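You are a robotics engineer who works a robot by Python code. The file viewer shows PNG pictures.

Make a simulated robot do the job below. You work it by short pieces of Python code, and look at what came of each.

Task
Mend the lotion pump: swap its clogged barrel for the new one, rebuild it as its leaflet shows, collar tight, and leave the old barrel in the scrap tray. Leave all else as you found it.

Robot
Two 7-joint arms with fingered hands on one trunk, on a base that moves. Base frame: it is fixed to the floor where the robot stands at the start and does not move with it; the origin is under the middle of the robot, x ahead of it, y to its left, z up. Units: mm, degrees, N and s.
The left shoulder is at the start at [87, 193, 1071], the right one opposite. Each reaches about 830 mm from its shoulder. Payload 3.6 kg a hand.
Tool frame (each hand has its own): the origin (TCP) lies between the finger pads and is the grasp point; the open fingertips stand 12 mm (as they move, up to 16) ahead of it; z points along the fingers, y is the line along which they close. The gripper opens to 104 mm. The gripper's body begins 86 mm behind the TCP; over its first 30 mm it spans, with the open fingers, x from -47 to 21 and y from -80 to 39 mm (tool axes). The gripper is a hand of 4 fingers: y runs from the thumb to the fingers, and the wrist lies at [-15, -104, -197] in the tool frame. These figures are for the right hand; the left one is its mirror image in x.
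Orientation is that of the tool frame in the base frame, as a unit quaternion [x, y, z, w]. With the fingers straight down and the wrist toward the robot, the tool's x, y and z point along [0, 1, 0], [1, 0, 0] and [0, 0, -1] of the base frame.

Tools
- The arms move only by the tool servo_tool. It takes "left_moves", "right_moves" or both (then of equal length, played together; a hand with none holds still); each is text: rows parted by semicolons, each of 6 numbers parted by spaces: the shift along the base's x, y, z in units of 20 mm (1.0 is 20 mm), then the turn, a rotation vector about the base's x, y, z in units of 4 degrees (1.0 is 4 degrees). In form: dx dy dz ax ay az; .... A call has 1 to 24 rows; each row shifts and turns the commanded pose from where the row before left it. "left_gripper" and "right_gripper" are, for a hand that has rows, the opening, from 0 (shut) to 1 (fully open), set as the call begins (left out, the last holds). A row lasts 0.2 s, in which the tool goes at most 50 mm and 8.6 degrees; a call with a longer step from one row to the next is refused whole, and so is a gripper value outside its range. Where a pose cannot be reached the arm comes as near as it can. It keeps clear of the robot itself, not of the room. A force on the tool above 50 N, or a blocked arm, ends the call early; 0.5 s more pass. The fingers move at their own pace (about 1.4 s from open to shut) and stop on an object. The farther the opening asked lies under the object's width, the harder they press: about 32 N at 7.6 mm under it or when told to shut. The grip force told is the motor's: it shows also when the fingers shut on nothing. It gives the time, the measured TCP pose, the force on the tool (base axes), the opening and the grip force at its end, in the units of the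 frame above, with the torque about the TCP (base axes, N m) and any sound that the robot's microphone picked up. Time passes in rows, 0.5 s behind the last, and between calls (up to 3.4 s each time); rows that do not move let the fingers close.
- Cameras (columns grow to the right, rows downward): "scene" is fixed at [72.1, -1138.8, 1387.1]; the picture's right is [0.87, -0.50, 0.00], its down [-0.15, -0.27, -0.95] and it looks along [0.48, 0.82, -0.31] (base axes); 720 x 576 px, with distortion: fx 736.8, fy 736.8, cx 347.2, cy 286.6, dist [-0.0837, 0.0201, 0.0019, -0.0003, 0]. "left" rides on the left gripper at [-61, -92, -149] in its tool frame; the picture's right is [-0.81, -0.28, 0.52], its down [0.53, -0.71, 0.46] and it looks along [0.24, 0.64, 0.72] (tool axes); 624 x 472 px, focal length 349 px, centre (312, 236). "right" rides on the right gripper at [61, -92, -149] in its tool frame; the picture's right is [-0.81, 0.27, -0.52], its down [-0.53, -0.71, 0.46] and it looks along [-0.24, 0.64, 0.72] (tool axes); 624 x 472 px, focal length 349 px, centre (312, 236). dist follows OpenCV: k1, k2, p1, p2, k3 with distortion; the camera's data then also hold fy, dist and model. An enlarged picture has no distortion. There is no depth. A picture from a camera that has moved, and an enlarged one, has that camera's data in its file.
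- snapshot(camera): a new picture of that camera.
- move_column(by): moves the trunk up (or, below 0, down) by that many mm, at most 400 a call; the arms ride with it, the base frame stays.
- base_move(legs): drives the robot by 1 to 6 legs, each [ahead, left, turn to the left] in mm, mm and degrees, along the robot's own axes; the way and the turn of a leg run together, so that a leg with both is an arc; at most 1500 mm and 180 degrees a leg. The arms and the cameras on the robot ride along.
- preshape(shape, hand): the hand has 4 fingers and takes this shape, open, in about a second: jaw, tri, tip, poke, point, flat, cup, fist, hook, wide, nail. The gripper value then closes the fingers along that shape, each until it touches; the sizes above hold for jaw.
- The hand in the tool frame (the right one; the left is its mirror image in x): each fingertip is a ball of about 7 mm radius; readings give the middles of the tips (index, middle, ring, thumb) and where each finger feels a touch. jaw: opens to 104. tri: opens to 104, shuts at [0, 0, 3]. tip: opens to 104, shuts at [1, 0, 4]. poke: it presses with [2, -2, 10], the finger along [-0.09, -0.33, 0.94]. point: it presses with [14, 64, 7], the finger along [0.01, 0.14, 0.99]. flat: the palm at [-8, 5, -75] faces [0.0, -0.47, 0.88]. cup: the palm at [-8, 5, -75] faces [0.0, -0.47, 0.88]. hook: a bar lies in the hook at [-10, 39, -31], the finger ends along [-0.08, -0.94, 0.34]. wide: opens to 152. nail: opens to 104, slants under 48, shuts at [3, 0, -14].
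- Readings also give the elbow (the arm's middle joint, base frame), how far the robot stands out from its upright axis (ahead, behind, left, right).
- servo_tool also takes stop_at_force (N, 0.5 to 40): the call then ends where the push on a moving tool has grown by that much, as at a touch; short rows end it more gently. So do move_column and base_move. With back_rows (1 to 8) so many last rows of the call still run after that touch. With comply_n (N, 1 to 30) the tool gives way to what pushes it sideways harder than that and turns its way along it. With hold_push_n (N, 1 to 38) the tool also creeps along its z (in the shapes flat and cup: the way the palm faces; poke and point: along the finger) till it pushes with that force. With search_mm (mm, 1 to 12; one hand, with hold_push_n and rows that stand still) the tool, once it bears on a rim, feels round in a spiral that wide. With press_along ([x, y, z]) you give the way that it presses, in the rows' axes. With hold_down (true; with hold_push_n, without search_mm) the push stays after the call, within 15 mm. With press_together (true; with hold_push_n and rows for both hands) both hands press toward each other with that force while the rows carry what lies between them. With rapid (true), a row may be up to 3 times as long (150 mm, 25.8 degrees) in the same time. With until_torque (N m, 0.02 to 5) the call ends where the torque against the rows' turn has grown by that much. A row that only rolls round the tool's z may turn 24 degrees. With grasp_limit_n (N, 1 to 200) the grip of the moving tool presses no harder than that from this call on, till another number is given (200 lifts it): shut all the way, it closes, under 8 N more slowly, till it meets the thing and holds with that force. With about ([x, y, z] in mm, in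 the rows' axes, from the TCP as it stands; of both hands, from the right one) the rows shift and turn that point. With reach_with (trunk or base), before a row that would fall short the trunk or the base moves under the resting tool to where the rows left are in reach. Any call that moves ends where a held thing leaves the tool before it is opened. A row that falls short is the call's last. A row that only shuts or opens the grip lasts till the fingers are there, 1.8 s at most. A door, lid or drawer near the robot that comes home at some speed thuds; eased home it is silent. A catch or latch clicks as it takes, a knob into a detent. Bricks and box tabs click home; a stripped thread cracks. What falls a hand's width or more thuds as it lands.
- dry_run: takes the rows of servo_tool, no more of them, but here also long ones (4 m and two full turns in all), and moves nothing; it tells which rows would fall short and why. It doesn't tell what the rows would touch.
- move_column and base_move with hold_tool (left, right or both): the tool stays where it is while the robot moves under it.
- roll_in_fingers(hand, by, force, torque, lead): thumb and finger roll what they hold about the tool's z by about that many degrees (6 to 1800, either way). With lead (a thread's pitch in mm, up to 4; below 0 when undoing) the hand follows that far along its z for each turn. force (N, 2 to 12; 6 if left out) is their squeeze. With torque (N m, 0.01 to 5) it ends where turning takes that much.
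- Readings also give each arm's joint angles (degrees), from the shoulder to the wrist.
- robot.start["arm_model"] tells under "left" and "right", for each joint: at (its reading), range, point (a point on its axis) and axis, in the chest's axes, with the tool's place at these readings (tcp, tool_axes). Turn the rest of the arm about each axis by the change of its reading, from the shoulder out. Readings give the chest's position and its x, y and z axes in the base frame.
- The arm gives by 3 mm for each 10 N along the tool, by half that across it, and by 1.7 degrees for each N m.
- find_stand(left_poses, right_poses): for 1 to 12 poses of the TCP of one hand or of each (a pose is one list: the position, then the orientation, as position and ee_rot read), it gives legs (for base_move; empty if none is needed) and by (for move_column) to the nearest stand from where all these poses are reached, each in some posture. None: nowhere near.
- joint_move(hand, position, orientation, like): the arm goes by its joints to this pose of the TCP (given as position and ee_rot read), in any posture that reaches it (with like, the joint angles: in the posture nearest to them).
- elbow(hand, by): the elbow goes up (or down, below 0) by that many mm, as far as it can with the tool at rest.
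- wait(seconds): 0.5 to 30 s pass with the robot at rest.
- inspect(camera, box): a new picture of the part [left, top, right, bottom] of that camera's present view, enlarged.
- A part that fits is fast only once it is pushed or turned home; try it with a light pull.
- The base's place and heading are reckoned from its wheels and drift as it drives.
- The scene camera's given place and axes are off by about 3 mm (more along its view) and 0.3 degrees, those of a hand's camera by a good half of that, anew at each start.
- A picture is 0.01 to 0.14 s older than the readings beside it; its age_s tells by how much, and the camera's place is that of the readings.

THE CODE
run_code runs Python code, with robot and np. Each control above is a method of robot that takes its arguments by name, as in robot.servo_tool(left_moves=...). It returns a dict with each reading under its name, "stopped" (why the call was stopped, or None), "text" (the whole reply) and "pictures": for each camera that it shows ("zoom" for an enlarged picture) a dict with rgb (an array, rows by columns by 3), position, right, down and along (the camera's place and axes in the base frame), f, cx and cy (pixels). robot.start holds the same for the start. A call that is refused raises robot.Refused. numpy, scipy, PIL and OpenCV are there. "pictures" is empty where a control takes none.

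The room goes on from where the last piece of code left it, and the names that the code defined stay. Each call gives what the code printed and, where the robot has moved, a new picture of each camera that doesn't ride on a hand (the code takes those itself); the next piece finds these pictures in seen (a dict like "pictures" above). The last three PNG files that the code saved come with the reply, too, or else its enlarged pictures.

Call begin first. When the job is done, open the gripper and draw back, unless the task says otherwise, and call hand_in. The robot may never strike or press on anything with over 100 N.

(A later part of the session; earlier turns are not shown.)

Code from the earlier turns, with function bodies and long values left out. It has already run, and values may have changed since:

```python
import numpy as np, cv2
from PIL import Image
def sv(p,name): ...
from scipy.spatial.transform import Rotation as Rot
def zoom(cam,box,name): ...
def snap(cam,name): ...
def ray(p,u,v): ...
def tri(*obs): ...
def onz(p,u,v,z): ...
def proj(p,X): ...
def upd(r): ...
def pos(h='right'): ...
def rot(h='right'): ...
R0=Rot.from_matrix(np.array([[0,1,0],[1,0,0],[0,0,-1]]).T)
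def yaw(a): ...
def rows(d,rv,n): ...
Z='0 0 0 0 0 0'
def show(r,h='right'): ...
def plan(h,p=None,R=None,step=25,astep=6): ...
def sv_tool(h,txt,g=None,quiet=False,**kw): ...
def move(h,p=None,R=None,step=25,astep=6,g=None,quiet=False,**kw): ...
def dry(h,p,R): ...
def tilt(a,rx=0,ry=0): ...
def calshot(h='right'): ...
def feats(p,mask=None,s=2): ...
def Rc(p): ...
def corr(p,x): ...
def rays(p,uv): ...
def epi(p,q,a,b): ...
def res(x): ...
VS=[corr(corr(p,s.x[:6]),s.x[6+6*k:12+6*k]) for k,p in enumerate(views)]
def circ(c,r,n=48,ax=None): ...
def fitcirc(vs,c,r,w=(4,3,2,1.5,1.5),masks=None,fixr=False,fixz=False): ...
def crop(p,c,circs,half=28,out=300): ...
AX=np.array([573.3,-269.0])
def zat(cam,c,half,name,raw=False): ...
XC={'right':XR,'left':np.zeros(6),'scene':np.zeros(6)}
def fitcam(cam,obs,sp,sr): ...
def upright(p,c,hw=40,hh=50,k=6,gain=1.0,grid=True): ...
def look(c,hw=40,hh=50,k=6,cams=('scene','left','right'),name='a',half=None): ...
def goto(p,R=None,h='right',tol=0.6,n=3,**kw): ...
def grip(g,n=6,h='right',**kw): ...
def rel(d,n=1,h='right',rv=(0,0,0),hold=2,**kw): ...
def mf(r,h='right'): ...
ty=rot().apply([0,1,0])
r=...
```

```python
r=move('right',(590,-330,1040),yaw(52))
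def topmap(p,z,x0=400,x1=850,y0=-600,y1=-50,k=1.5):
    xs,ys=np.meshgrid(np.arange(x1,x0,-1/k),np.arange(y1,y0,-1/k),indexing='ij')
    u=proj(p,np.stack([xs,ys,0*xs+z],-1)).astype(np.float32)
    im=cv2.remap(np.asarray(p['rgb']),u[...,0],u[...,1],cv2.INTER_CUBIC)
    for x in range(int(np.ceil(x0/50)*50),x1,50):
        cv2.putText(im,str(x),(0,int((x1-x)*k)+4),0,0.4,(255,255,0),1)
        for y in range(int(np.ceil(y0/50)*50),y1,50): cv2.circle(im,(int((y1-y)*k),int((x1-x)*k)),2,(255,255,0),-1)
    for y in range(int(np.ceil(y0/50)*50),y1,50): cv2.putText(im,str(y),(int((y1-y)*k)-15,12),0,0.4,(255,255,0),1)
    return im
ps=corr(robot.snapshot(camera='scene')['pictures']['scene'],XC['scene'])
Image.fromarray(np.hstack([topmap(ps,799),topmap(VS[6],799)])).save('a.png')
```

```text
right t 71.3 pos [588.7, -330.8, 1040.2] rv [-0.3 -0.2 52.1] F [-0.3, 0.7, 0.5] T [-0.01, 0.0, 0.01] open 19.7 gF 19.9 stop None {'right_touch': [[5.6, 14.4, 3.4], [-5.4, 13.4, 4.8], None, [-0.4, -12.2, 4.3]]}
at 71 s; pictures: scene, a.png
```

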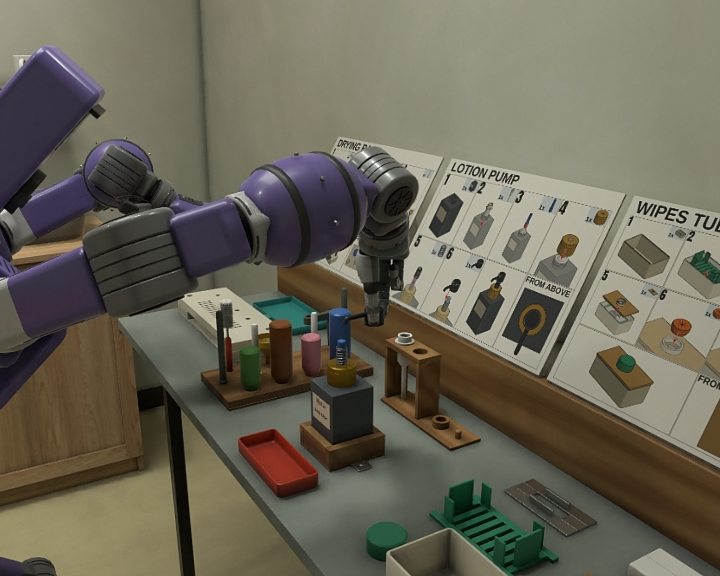

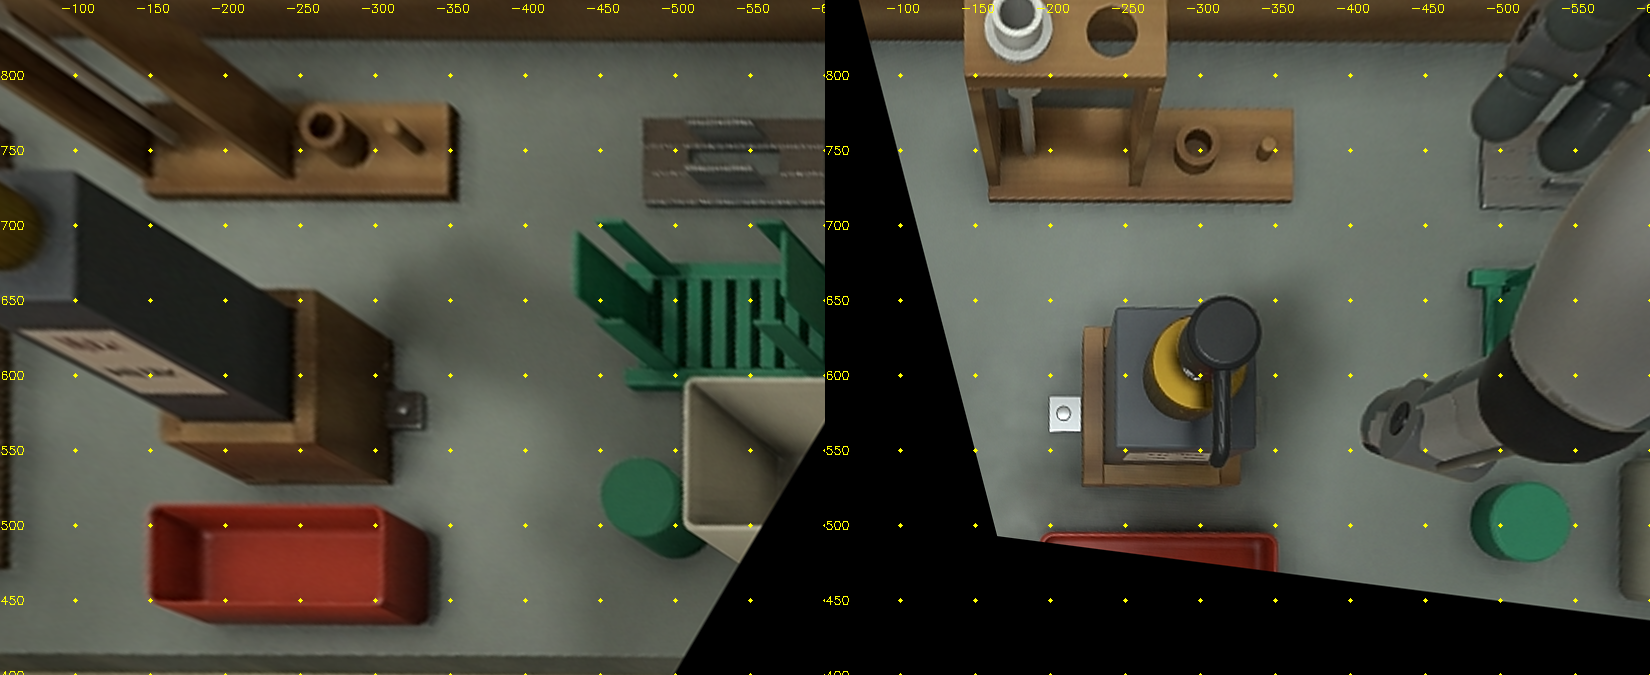

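```python
r=move('right',(655,-405,1000),yaw(52))
r=goto((655,-405,835),yaw(52),step=20)
r=rel((0,0,-24),16,hold=0,stop_at_force=2.0)
print(r['right_joint angles'],r['right_elbow'],r['chest position'])
look((655,-405,820),hw=55,hh=40,k=5,cams=('scene','right'))
```

```text
right t 72.8 pos [646.6, -396.9, 1005.3] rv [-0.1 -0.1 51.7] F [0.2, 0.1, -0.8] T [0.02, -0.02, 0.04] open 19.7 gF 19.8 stop None {'right_touch': [[6.3, 14.2, 4.9], [-6.9, 13.5, 3.2], None, [0.6, -12.4, 3.0]]}
right t 76.6 pos [655.7, -404.8, 835.1] rv [ 0.3 -0.1 51.8] F [-0.4, 0.3, 0.1] T [0.03, 0.0, -0.01] open 18.6 gF 20.4 stop None {'right_touch': [[5.9, 14.0, 4.1], [-7.1, 13.4, 3.6], None, [-1.5, -12.2, 3.8]]}
right t 80.1 pos [655.0, -403.7, 816.2] rv [ 0.2  0.  51.8] F [0.4, -0.6, -0.3] T [0.0, 0.0, 0.0] open 18.4 gF 19.8 stop stopped in row 15 (right hand): the force on the tool changed by as much as was asked; the commanded pose now lies on the row's line, as far along as the tool got {'right_touch': [[6.4, 13.9, 4.4], [-7.2, 13.1, 3.6], None, [-0.4, -12.0, 3.9]]}
[-55.2, 139.3, 65.1, 23.4, 150.3, -71.2, -80.5] [344.7, -373.6, 1050.3] [72.1, -0.2, 1072.3]
at 80 s; pictures: scene, a.png
```

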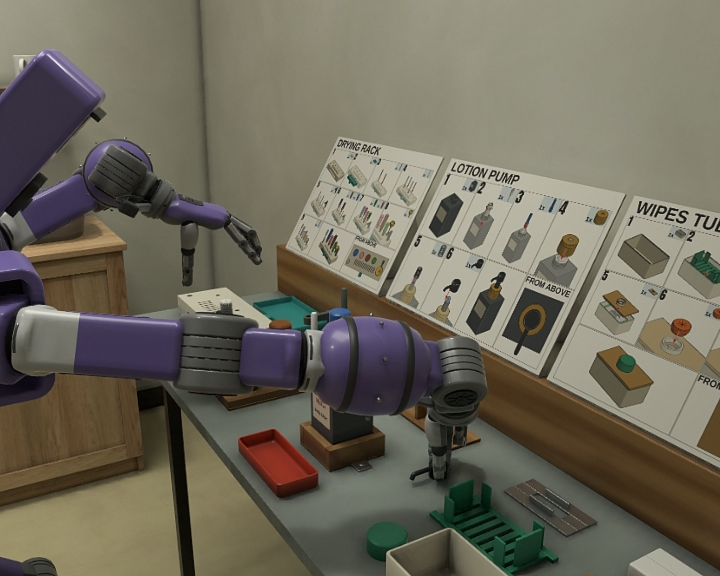

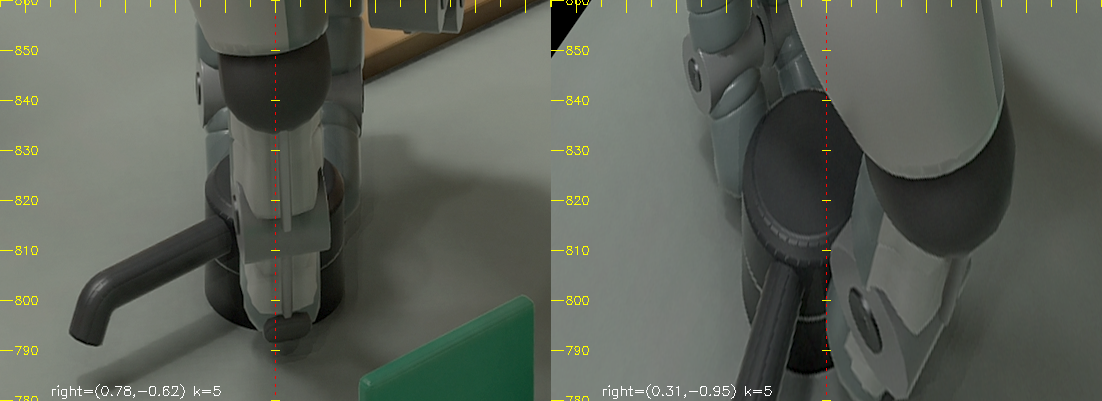

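```python
r=rel((0,0,-0.7),1,hold=3); print(mf(r))
if mf(r)[2]<0.5:
    r=rel((0,0,-0.7),1,hold=3); print(mf(r))
```

```text
right t 81.0 pos [654.9, -403.7, 815.9] rv [ 0.2  0.  51.8] F [-0.6, 1.0, 1.7] T [-0.01, 0.0, -0.01] open 18.3 gF 19.7 stop None {'right_touch': [[6.2, 13.7, 3.6], [-6.7, 12.5, 4.2], None, [-0.6, -11.8, 3.8]]}
[-0.32, 0.12, 2.0]
at 81 s; pictures: scene
```

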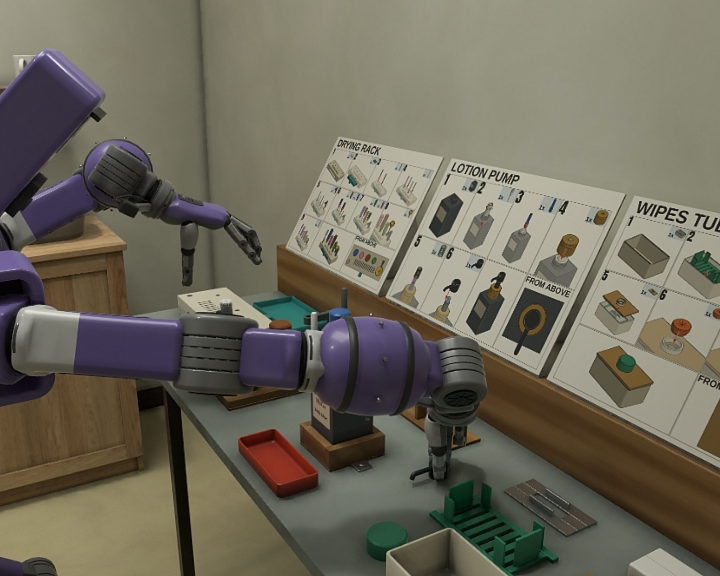

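```python
HEADP=pos().copy()
r=grip(0.45,6)
r=move('right',(650,-402,880),yaw(52),step=12)
look((655,-405,820),hw=55,hh=40,k=5,cams=('scene','right'))
r=move('right',(620,-390,1030),yaw(20))
print(r['right_joint angles'])
```

```text
right t 83.4 pos [655.4, -404.0, 814.2] rv [ 0.3 -0.1 51.8] F [-0.7, 0.0, 0.4] T [-0.01, -0.01, -0.05] open 46.1 gF 0.0 stop None {}
  tips [[9.2, 29.7, 4.3], [-9.8, 31.0, 4.3], [-25.1, -6.8, -55.9], [-0.1, -31.8, 2.4]]
right t 85.0 pos [649.1, -402.6, 879.8] rv [ 0.2  0.  51.8] F [0.4, 0.3, -0.2] T [0.01, -0.02, 0.01] open 46.1 gF 0.1 stop None {}
right t 86.9 pos [621.4, -389.0, 1031.6] rv [ 0.  0. 20.] F [0.1, -1.1, 0.0] T [0.03, -0.02, -0.02] open 46.1 gF 0.1 stop None {}
[-13.2, 123.9, 51.5, 67.9, 121.1, -61.2, -16.7]
at 87 s; pictures: scene, a.png
```

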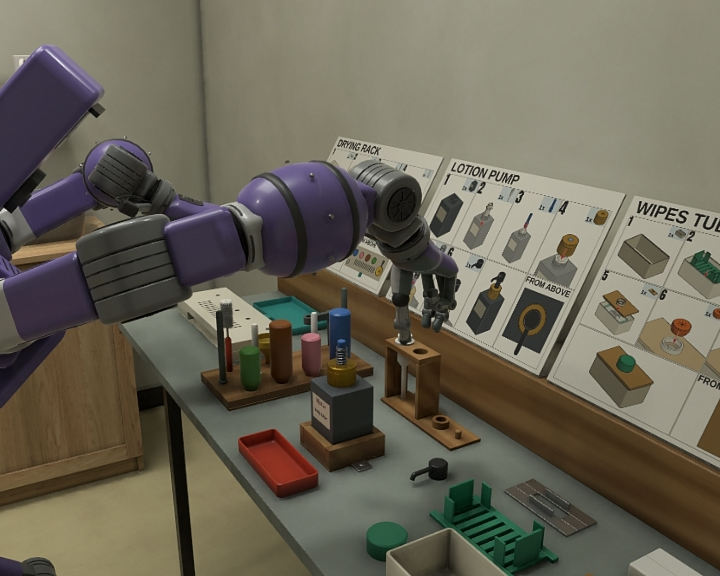

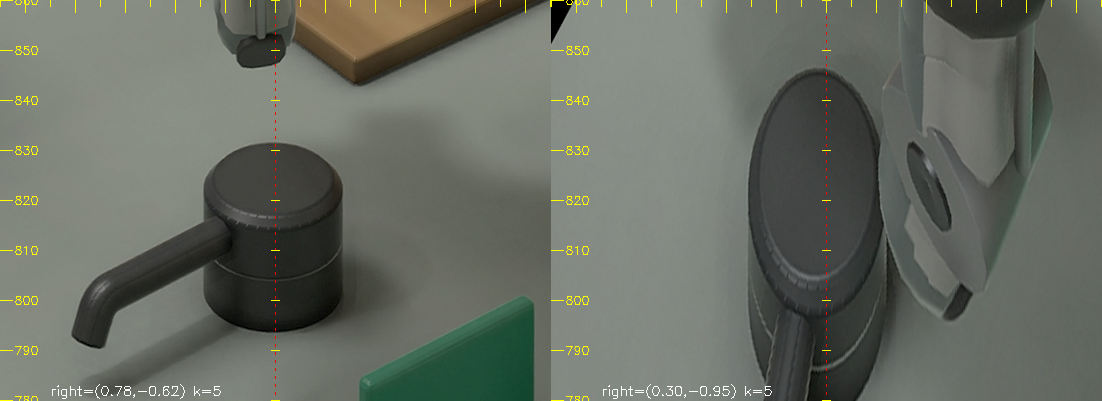

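```python
goto((AX[0]-1.4,AX[1],1030),yaw(0),g=0.38)
r=goto((AX[0]-1.4,AX[1],968),yaw(0),step=10)
print(r['right_fingertips'],r['right_joint angles'])
look((*AX,965),hw=45,hh=40,k=5)
```

```text
right t 90.0 pos [572.6, -268.8, 1030.2] rv [-0.2  0.  -0.1] F [0.3, -0.9, 0.0] T [-0.02, -0.03, 0.01] open 39.5 gF 0.1 stop None {}
right t 93.7 pos [571.1, -267.3, 966.3] rv [-0.2  0.4 -0.3] F [-0.5, -0.9, 0.2] T [-0.03, 0.01, 0.03] open 39.5 gF 0.0 stop None {}
[[8.9, 26.7, 4.4], [-8.9, 27.0, 3.3], [-25.1, -6.8, -55.9], [-0.3, -28.3, 3.0]] [-0.8, 127.7, 35.7, 107.2, 89.2, -49.1, 50.1]
at 94 s; pictures: scene, a.png
```

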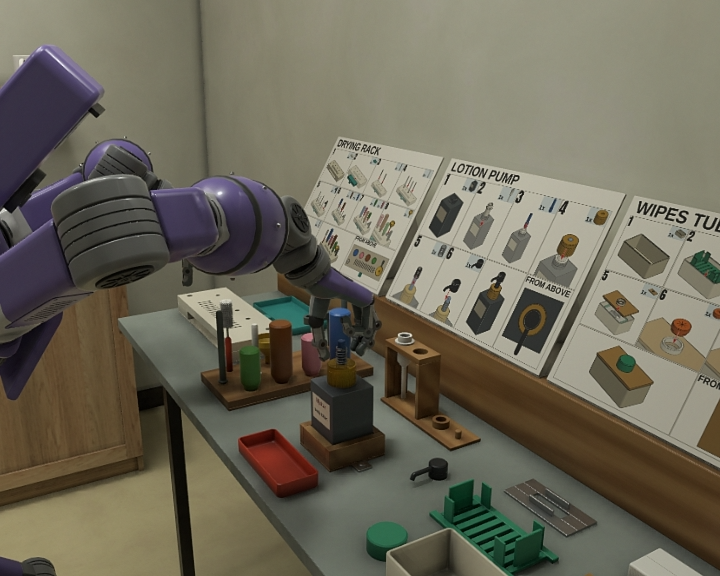

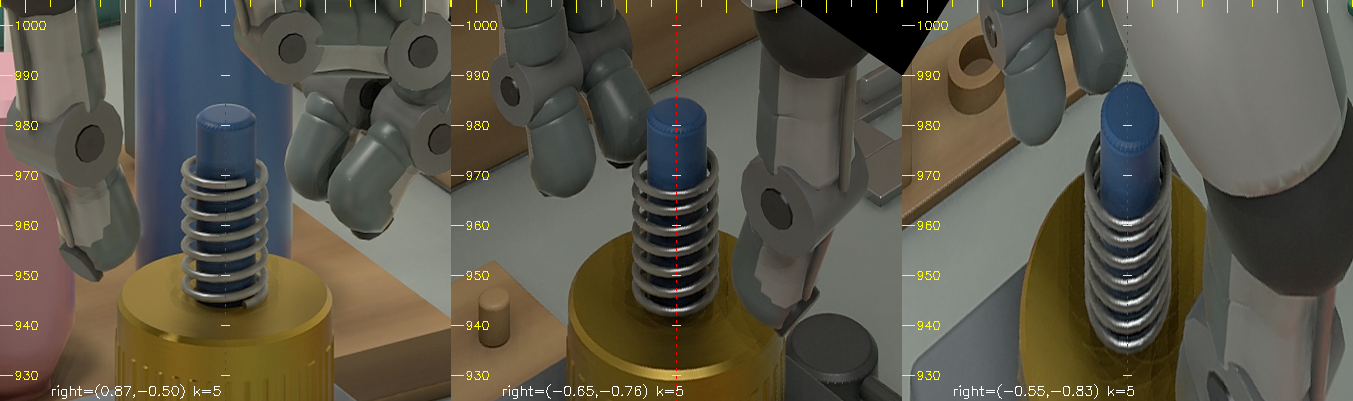

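```python
def rd(): 
    r=sv_tool('right',Z+';'+Z,quiet=True); return pos()
print(rd(),rd())
for d in [(0,-1,1),(0,0,0.3),(0,-0.3,0),(0.3,0,0),(0,0,0.3),(0,-0.3,0)]:
    rel(d,1,hold=1,quiet=True); print(d,pos(),rd())
```

```text
[ 571.1 -267.5  966.3] [ 571.1 -267.6  966.3]
(0, -1, 1) [ 571.7 -269.5  968.4] [ 571.7 -269.5  968.4]
(0, 0, 0.3) [ 571.  -270.5  967.6] [ 571.  -270.5  967.7]
(0, -0.3, 0) [ 571.  -270.5  967.7] [ 571.  -270.5  967.7]
(0.3, 0, 0) [ 572.  -270.2  969.3] [ 571.8 -270.1  969.2]
(0, 0, 0.3) [ 571.8 -270.1  969.3] [ 571.8 -270.1  969.3]
(0, -0.3, 0) [ 571.8 -270.1  969.3] [ 571.8 -270.1  969.3]
at 101 s; pictures: scene
```

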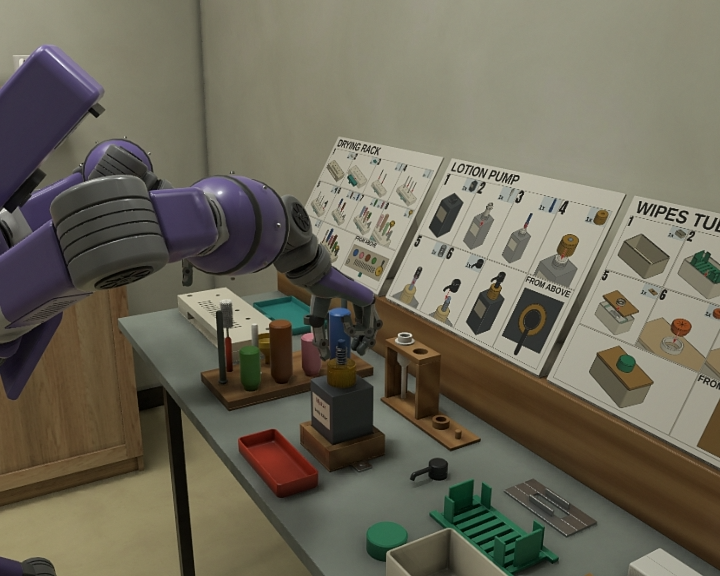

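```python
EST={h:dict(p=pos(h),R=rot(h),v=np.full(3,0.4),va=0.03,last=pos(h)) for h in('left','right')}
def fuse(h,r,txt=None,reset=False):
    E=EST[h]; d=np.zeros(3); dist=0
    if txt:
        for row in txt.split(';'):
            a=np.array(row.split(),float); d+=a[:3]*20; E['R']=Rot.from_rotvec(a[3:]*4,degrees=True)*E['R']; dist+=np.linalg.norm(a[:3]*20)+np.linalg.norm(a[3:]*4)*3
    E['p']=E['p']+d; E['v']=E['v']+(0.003*dist)**2+(0.003 if dist>0 else 0); E['va']+=(0.0006*dist)**2
    if r['stopped'] or reset:
        w=np.abs(d)/max(np.linalg.norm(d),1e-6) if not reset and np.linalg.norm(d)>0 else np.ones(3)
        E['v']=E['v']+1e4*(w>0.05)
        if reset or (rot(h)*E['R'].inv()).magnitude()>np.radians(1): E['va']+=100
    m=pos(h); F=np.array(r.get(h+'_mean force') or r[h+'_force'])
    m2=m-F*np.array([.15,.15,.3])*(np.linalg.norm(F)>1.5)
    if np.abs(m-E['last']).max()>0.35 or E['v'].max()>10:
        inn=m2-E['p']; E['v']=E['v']+np.where(np.abs(inn)>3,inn**2,0)
        K=E['v']/(E['v']+0.4); E['p']=E['p']+K*inn; E['v']=(1-K)*E['v']
        Ka=E['va']/(E['va']+0.03); E['R']=Rot.from_rotvec(Ka*(rot(h)*E['R'].inv()).as_rotvec())*E['R']; E['va']*=(1-Ka)
    E['last']=m
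def ep(h='right'): return EST[h]['p'].copy()
def er(h='right'): return EST[h]['R']
def show(r,h='right'):
    e=(er(h)*R0.inv()).as_rotvec(degrees=True)
    print(h[0],'t',r.get('clock'),'pos',r[h+'_position'],'est',ep(h).round(1),'rv',e.round(1),'F',r.get(h+'_mean force') or r[h+'_force'],'T',r[h+'_ft_torque'],'open',r[h+'_opening'],'gF',r[h+'_gripper_force'],('STOP '+r['stopped']) if r['stopped'] else '',r.get('heard',''))
def sv_tool(h,txt,g=None,quiet=False,**kw):
    a={h+'_moves':txt}
    if g is not None: a[h+'_gripper']=g
    r=upd(robot.servo_tool(**a,**kw))
    fuse(h,r,txt,reset=any(k in kw for k in('hold_push_n','comply_n','search_mm')))
    if not quiet or r['stopped'] or r.get('heard'): show(r,h)
    return r
def plan(h,p=None,R=None,step=25,astep=6):
    d=np.zeros(3) if p is None else np.array(p,float)-ep(h)
    rv=np.zeros(3) if R is None else (R*er(h).inv()).as_rotvec(degrees=True)
    n=int(max(1,np.ceil(np.linalg.norm(d)/step),np.ceil(np.linalg.norm(rv)/astep)))
    return d,rv,n
def move(h,p=None,R=None,step=25,astep=6,g=None,quiet=False,**kw):
    d,rv,n=plan(h,p,R,step,astep)
    k=int(np.ceil(n/22))
    for i in range(k):
        m=int(np.ceil(n/k))
        r=sv_tool(h,rows(d/k,rv/k,m)+((';'+Z)*2 if 'stop_at_force' not in kw else ''),g,quiet or i<k-1,**kw)
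        if r['stopped']: break
    return r
def settle(p,R,n=4,h='right'):
    for i in range(n):
        r=move(h,np.array(p)+[0,0,1.0*((n-1-i)%2)],R,quiet=True)
    show(r,h); return r
def goto(p,R=None,h='right',n=1,**kw):
    r=move(h,p,R,quiet=True,**kw)
    if r['stopped']: return r
    return settle(p,R,n,h)
r=settle((AX[0]-1.4,AX[1],968),yaw(0),6)
r=grip(0.22,3)
r=grip(0.0,8,grasp_limit_n=8)
print(r.get('right_touch'))
look((*AX,965),hw=45,hh=40,k=5)
```

```text
r t 104.9 pos [572.6, -268.7, 967.7] est [ 572. -269.  968.] rv [0. 0. 0.] F [0.07, -0.65, -0.03] T [-0.03, 0.03, 0.01] open 39.5 gF 0.0  
r t 106.6 pos [572.6, -268.8, 967.7] est [ 572. -269.  968.] rv [0. 0. 0.] F [-0.22, -0.05, 0.13] T [0.0, 0.0, -0.02] open 21.2 gF 0.1  
  tips [[7.5, 19.0, 3.9], [-8.2, 18.8, 4.2], [-24.9, -6.9, -55.0], [-0.1, -19.4, 3.3]]
r t 109.0 pos [572.6, -268.8, 967.7] est [ 572. -269.  968.] rv [0. 0. 0.] F [0.04, -0.28, 0.21] T [0.0, -0.04, 0.01] open 8.1 gF 8.0  
  tips [[9.3, 11.6, 4.9], [-9.0, 11.6, 4.1], [-24.4, -4.2, -66.1], [0.1, -13.9, 2.4]]
[[5.7, 6.9, 4.4], [-6.0, 6.4, 3.3], None, [-0.7, -8.3, 3.4]]
at 109 s; pictures: scene, a.png
```

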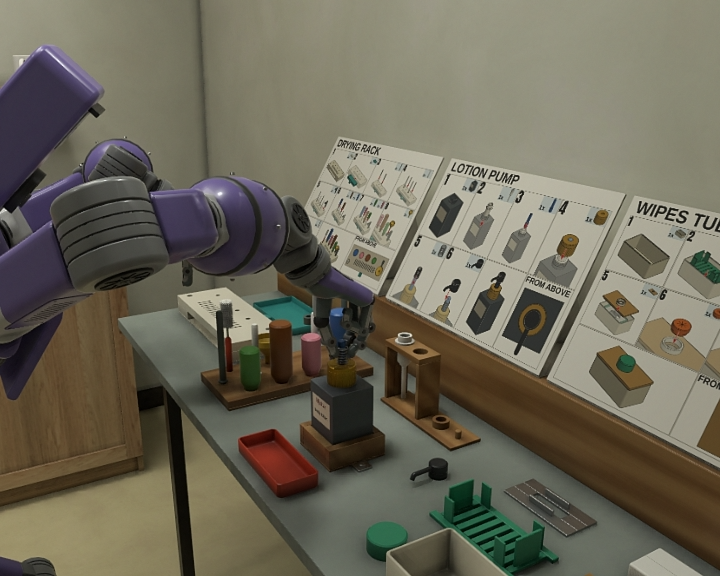

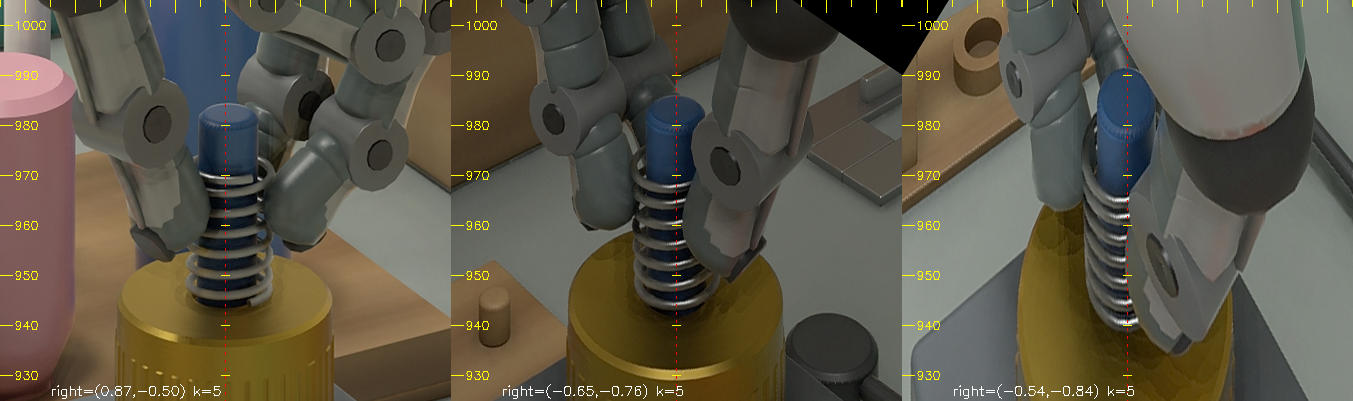

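```python
r=rel((-0.8,0,0),1,hold=1)
r=rel((0,0,15),6)
r=rel((0,0,30),8)
look((*AX,995),hw=45,hh=40,k=5)
```

```text
r t 109.5 pos [569.6, -269.9, 967.4] est [ 571.  -269.1  967.9] rv [0.1 0.  0. ] F [0.1, 0.0, -0.4] T [0.03, 0.0, 0.0] open 8.1 gF 7.3  
r t 111.2 pos [570.6, -268.9, 983.0] est [ 570.9 -269.1  982.9] rv [0.1 0.  0.1] F [-0.21, -0.08, 0.27] T [0.0, -0.06, 0.01] open 8.7 gF 8.1  
r t 113.3 pos [570.9, -268.1, 1012.9] est [ 570.9 -268.9 1012.9] rv [0.1 0.  0.1] F [0.46, -0.26, 0.04] T [-0.02, 0.0, 0.06] open 7.8 gF 8.2
at 113 s; pictures: scene, a.png
```

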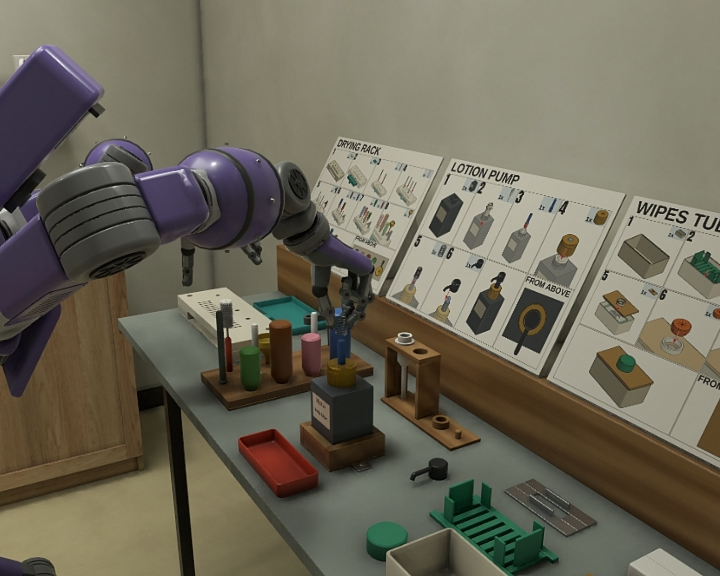

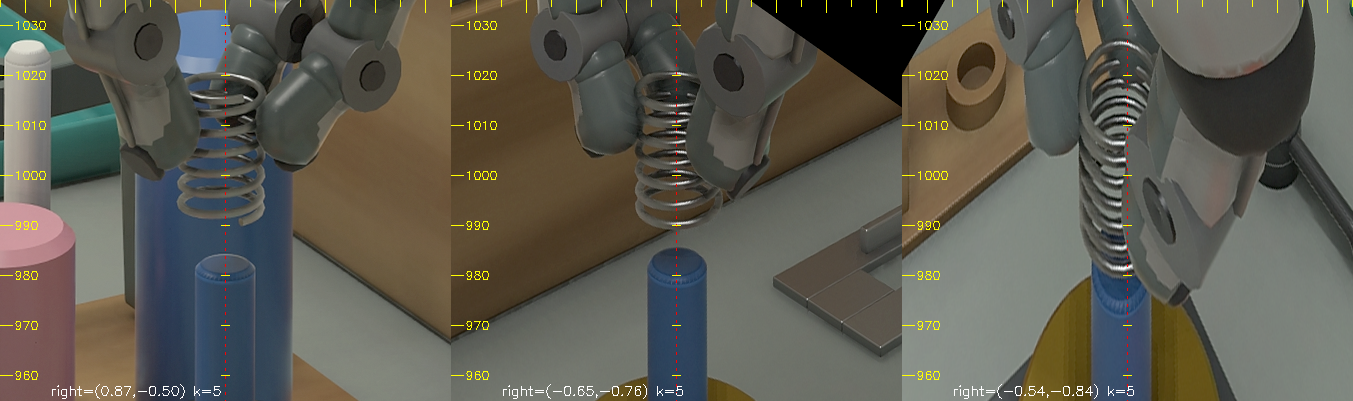

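```python
PEG=np.array([743.5,-339.3])
move('right',(660,-345,1020),yaw(0))
move('right',(742.1,-345,940),yaw(0))
r=goto((742.1,-339.5,846),yaw(0),step=15,n=3)
print(r['right_joint angles'],r['right_elbow'])
look((*PEG,825),hw=35,hh=35,k=6)
```

```text
r t 114.9 pos [659.9, -343.1, 1021.7] est [ 660.  -344.4 1020.5] rv [ 0.  -0.1 -0. ] F [0.73, -0.38, 0.25] T [0.01, 0.0, 0.01] open 8.8 gF 8.0  
r t 116.6 pos [742.8, -344.3, 940.3] est [ 742.4 -344.7  940.1] rv [-0.1  0.  -0.1] F [0.07, -0.26, -0.29] T [0.0, 0.0, -0.02] open 8.9 gF 8.7  
r t 120.8 pos [740.5, -339.6, 846.4] est [ 741.7 -339.5  846.1] rv [ 0.  -0.   0.1] F [-0.44, -0.24, 0.16] T [0.0, 0.0, 0.01] open 9.8 gF 7.9  
[-43.4, 145.0, 51.1, 47.1, 115.8, -37.7, 6.7] [353.0, -354.1, 1105.4]
at 121 s; pictures: scene, a.png
```

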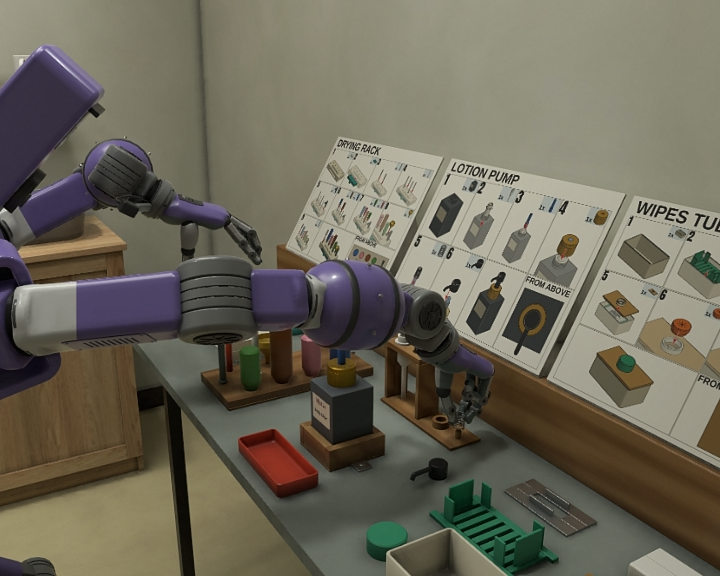

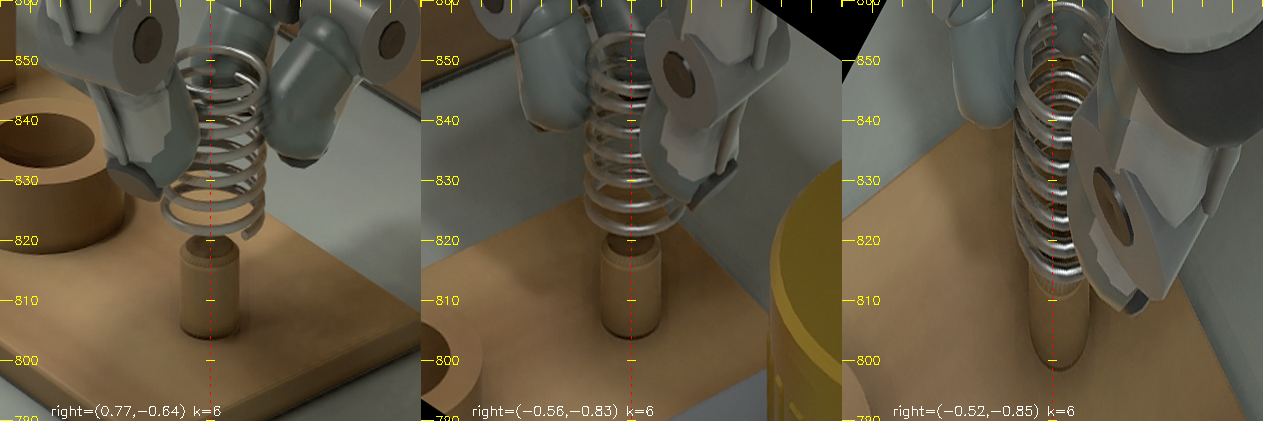

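```python
r=rel((0.1,0.8,0),1,hold=0)
r=rel((0,0,-21),16,hold=0,stop_at_force=1.8)
r=rel((0,0,0),1,hold=3)
look((*PEG,825),hw=35,hh=35,k=6)
```

```text
r t 121.1 pos [740.5, -339.6, 846.4] est [ 741.8 -338.7  846.1] rv [ 0.  -0.   0.1] F [0.2, 0.7, -0.2] T [0.01, 0.03, -0.03] open 9.8 gF 7.4  
r t 124.8 pos [742.6, -339.1, 828.0] est [ 742.  -338.8  828. ] rv [ 0.  -0.1  0.1] F [0.3, 1.0, 0.6] T [0.02, -0.02, -0.02] open 8.9 gF 8.8 STOP stopped in row 16 (right hand): the force on the tool changed by as much as was asked; the commanded pose now lies on the row's line, as far along as the tool got 
r t 125.7 pos [743.0, -338.6, 828.2] est [ 742.2 -338.8  828.1] rv [ 0.  -0.1  0.1] F [-0.12, -0.33, 0.41] T [0.0, 0.04, -0.01] open 8.4 gF 8.0
at 126 s; pictures: scene, a.png
```

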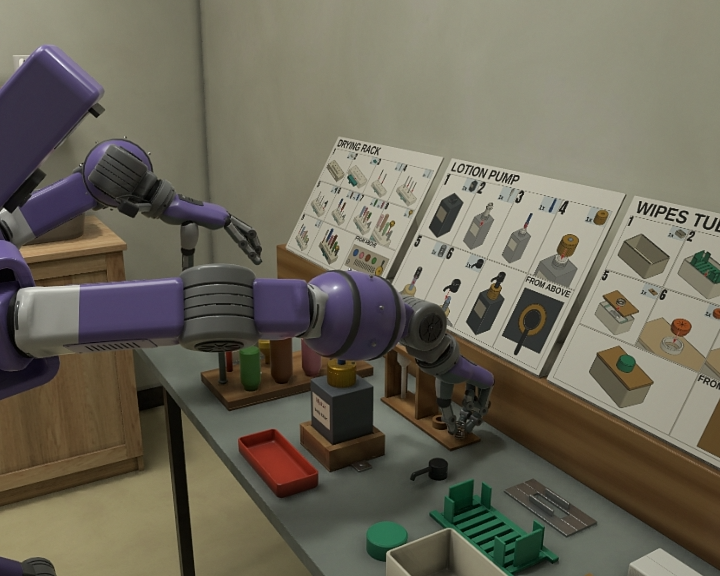

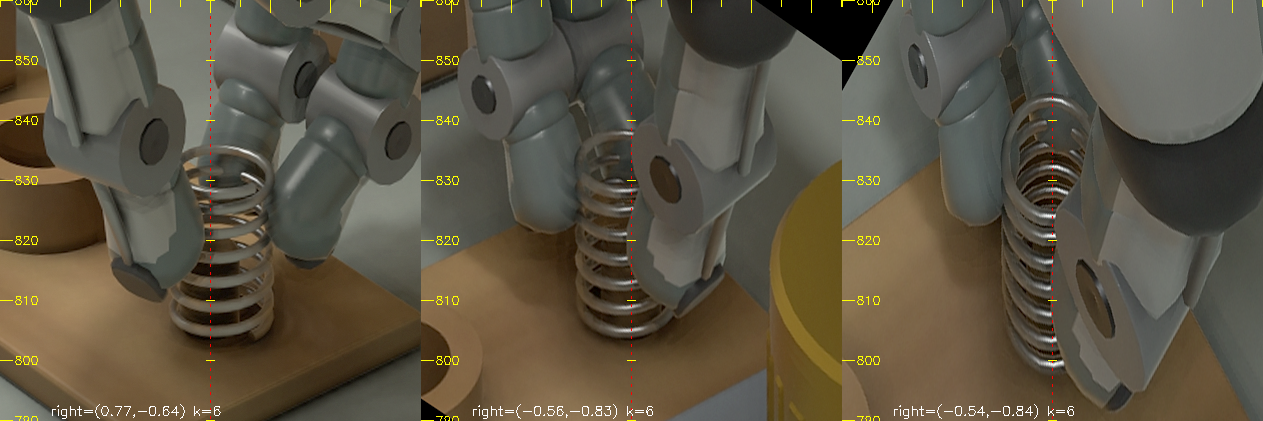

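```python
r=grip(0.33,6)
r=rel((0,0,45),5)
look((*PEG,825),hw=35,hh=35,k=6)
move('right',(735,-345,950),yaw(0))
move('right',(640,-340,1050),yaw(0))
```

```text
r t 128.3 pos [743.1, -338.5, 828.0] est [ 742.2 -338.8  828.1] rv [ 0.  -0.1  0.1] F [-0.14, -0.02, 0.22] T [-0.01, 0.03, 0.03] open 32.4 gF 0.0  
  tips [[8.8, 23.8, 4.0], [-7.9, 23.7, 3.2], [-24.7, -7.8, -55.0], [-0.4, -25.5, 2.6]]
r t 129.9 pos [741.9, -338.5, 874.3] est [ 742.1 -338.7  873.5] rv [ 0.  -0.1  0.2] F [0.01, -0.5, -0.08] T [-0.01, 0.02, 0.01] open 32.4 gF 0.0  
r t 131.3 pos [736.4, -346.3, 949.5] est [ 735.3 -345.3  949.8] rv [ 0.  0. -0.] F [-0.35, -0.16, 0.35] T [-0.03, 0.0, 0.01] open 32.4 gF 0.0  
r t 133.0 pos [639.3, -341.7, 1049.6] est [ 639.7 -340.7 1049.8] rv [-0.  0. -0.] F [-0.69, 0.35, 0.11] T [0.01, 0.01, -0.01] open 32.4 gF 0.0
at 133 s; pictures: scene, a.png
```

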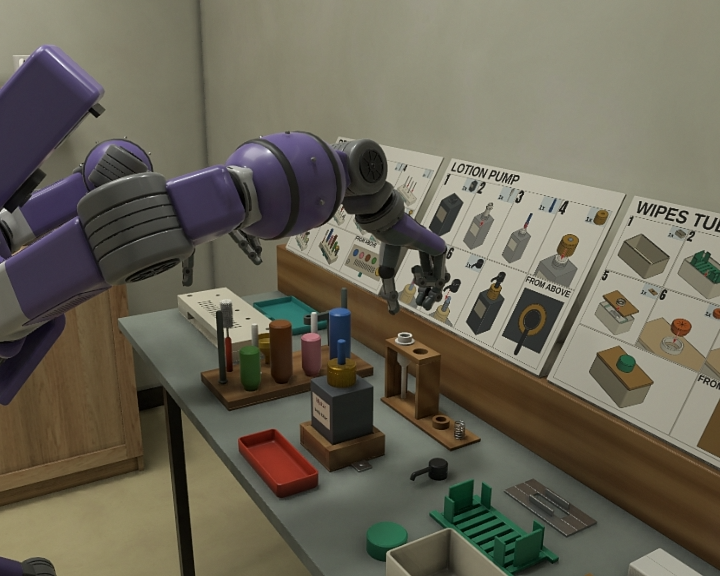

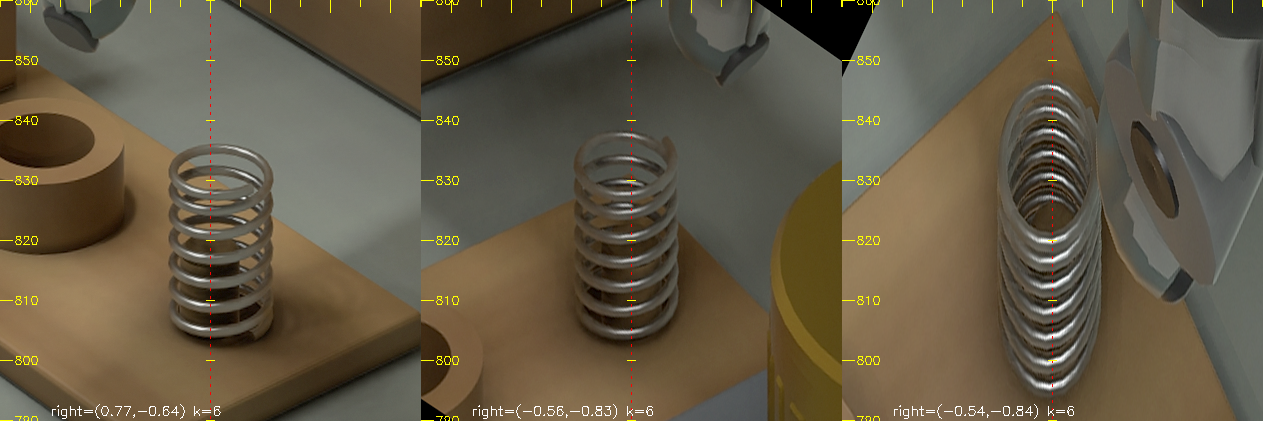

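```python
def onaxis(a,z,c=1.5,ax=None):
    ax=AX if ax is None else ax
    return np.array([ax[0],ax[1],z])-c*yaw(a).apply([0,1,0])
goto(onaxis(-40,1030),yaw(-40),g=0.62)
r=goto(onaxis(-40,936),yaw(-40),step=12,n=3)
print(r['right_joint angles'],r['right_elbow'],r['right joints allow a turn about the tool\'s z of'])
r=grip(0.48,3)
r=grip(0.0,8,grasp_limit_n=200)
print(r.get('right_touch'))
look((*AX,945),hw=50,hh=50,k=5)
```

```text
r t 135.5 pos [572.5, -268.3, 1030.1] est [ 572.3 -268.1 1030. ] rv [  0.   -0.1 -39.9] F [-0.08, -0.14, 0.11] T [0.0, 0.0, 0.0] open 65.8 gF 0.1  
r t 139.7 pos [571.0, -268.4, 935.6] est [ 572.2 -268.   936. ] rv [ -0.  -0. -40.] F [-0.16, -0.31, -0.1] T [0.0, -0.03, -0.01] open 65.8 gF 0.0  
[-10.4, 136.9, 41.6, 107.8, 78.4, -71.2, 99.6] [273.2, -391.6, 1222.9] [60.0, -170.0]
r t 141.1 pos [571.0, -268.4, 935.6] est [ 572.2 -268.   936. ] rv [ -0.  -0. -40.] F [0.25, 0.19, 0.0] T [-0.03, 0.0, -0.01] open 49.8 gF 0.2  
  tips [[9.9, 30.3, 3.5], [-8.2, 30.3, 2.3], [-24.7, -7.8, -55.0], [-0.7, -32.8, 3.5]]
r t 143.3 pos [570.8, -268.3, 935.6] est [ 572.2 -268.   936. ] rv [ -0.  -0. -40.] F [-0.19, 0.19, 0.24] T [0.0, 0.01, 0.03] open 31.0 gF 32.4  
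  tips [[10.4, 23.7, 4.0], [-7.9, 24.6, 2.9], [-24.7, -5.4, -65.2], [-0.7, -25.5, 3.7]]
[[7.3, 21.2, 4.4], [-7.4, 20.1, 2.5], None, [1.1, -20.4, 3.0]]
at 143 s; pictures: scene, a.png
```

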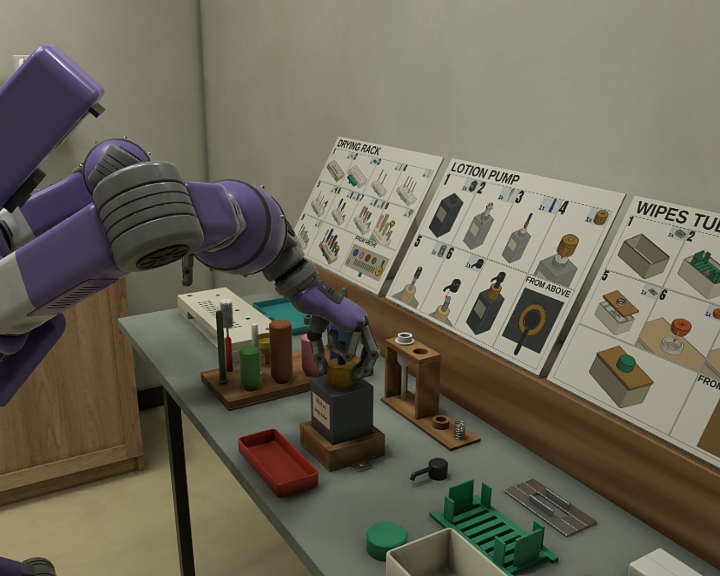

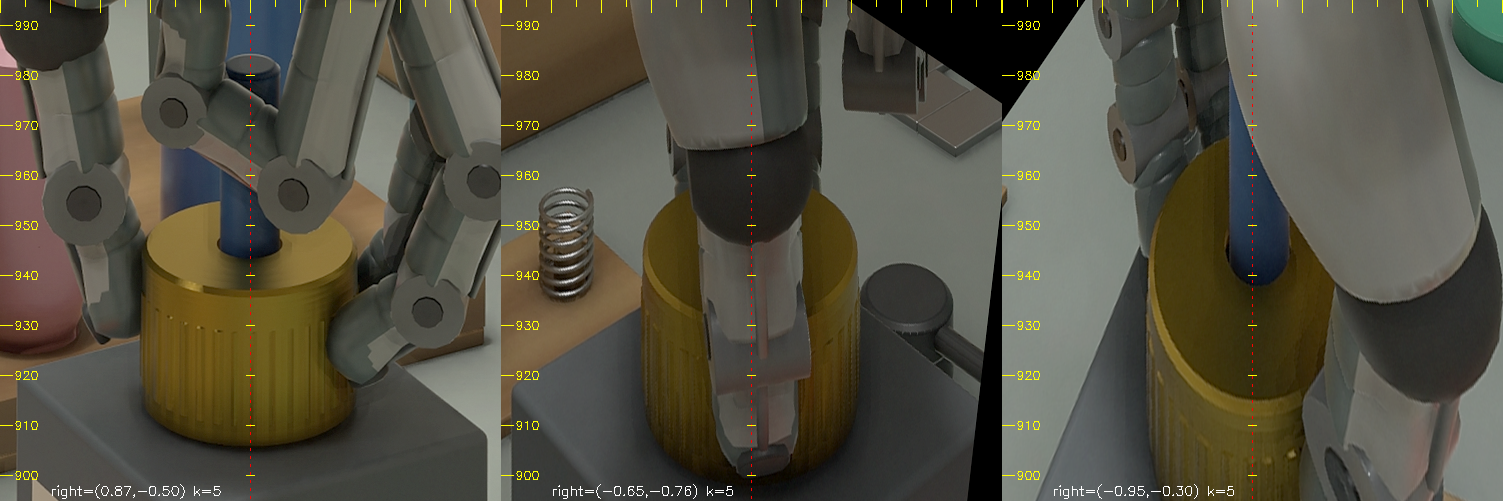

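```python
def twist(a,step=5,lead=3.0,c=1.5,hold=2,**kw):
    n=int(np.ceil(abs(a)/step)); ab=(c*er().apply([0,1,0]))
    txt=rows((0,0,lead*a/360),(0,0,a),n)+(';'+Z)*hold
    # rows written for the TCP circling the axis
    out=[];v=-ab.copy()
    for i in range(n):
        v2=Rot.from_euler('z',a/n,degrees=True).apply(v); out.append(rows(v2-v+[0,0,lead*a/360/n],(0,0,a/n),1)); v=v2
    return sv_tool('right',';'.join(out+[Z]*hold),**kw)
for i in range(4): r=twist(5,step=2.5)
look((*AX,925),hw=55,hh=50,k=5,cams=('scene','left'))
```

```text
r t 144.3 pos [571.0, -268.3, 935.5] est [ 572.1 -268.1  936. ] rv [ -0.  -0. -35.] F [-1.52, -1.79, 1.17] T [0.07, 0.04, -0.1] open 31.0 gF 31.6  
r t 145.4 pos [571.1, -268.5, 935.6] est [ 572.  -268.3  936.1] rv [ -0.  -0. -30.] F [-1.79, -2.46, 0.46] T [0.01, 0.04, -0.27] open 31.1 gF 31.7  
r t 146.3 pos [571.5, -268.3, 935.6] est [ 572.  -268.3  936. ] rv [ -0.1   0.1 -25.1] F [-3.83, -1.3, 0.49] T [0.04, 0.02, -0.28] open 31.0 gF 31.8  
r t 147.2 pos [572.1, -267.6, 936.6] est [ 572.  -268.3  936.1] rv [ -0.1   0.1 -20.1] F [-1.81, 2.93, -0.31] T [-0.03, -0.01, -0.13] open 30.0 gF 32.6
at 147 s; pictures: scene, a.png
```

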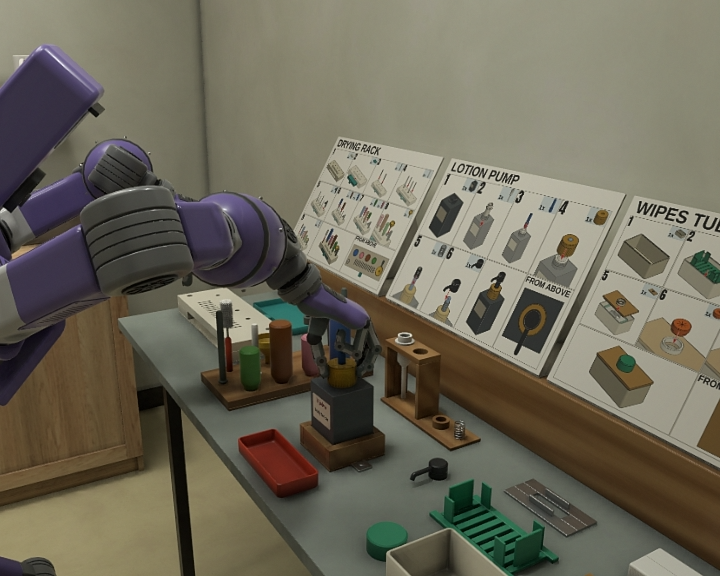

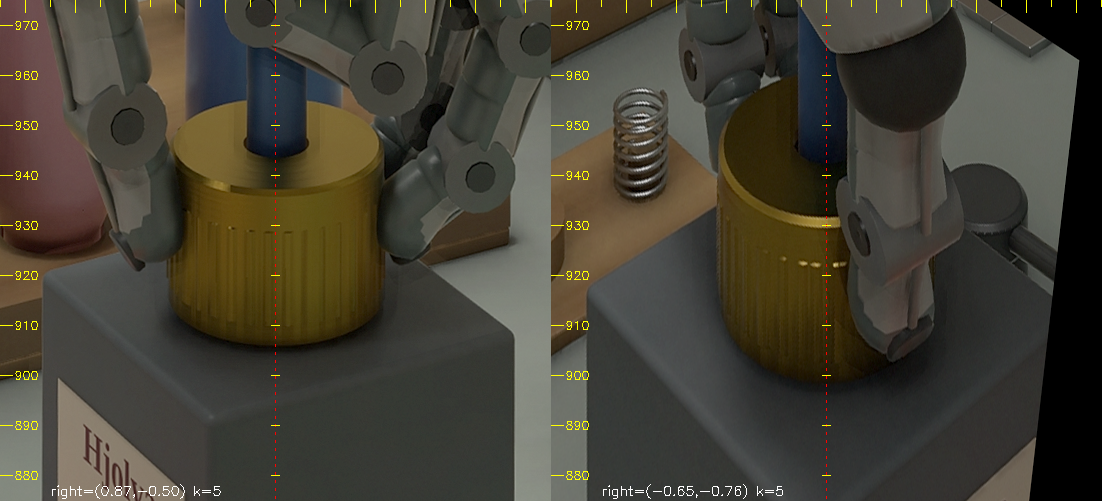

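```python
for i in range(3): r=twist(25,step=5)
print(r['right_joint angles'],r['right_fingertips'])
look((*AX,935),hw=45,hh=45,k=6,cams=('scene','left'))
```

```text
r t 148.7 pos [572.1, -267.6, 935.4] est [ 572.  -268.7  936.1] rv [-0.2  0.   4.9] F [0.3, 1.82, -0.02] T [0.05, -0.01, 0.03] open 29.7 gF 32.2  
r t 150.4 pos [572.0, -269.5, 936.7] est [ 572.  -269.3  936.2] rv [-0.2 -0.1 29.9] F [1.65, -0.95, 2.39] T [-0.02, 0.02, -0.04] open 30.0 gF 32.3  
r t 152.1 pos [572.1, -269.3, 936.9] est [ 572.5 -269.8  936.4] rv [-0.2 -0.1 54.9] F [0.34, 3.13, 1.34] T [0.05, -0.04, -0.04] open 30.0 gF 32.4  
[-25.7, 119.9, 59.3, 87.3, 127.6, -56.0, -40.0] [[8.3, 24.2, 4.0], [-9.9, 24.2, 3.7], [-24.8, -3.4, -65.5], [0.5, -24.9, 3.2]]
at 152 s; pictures: scene, a.png
```

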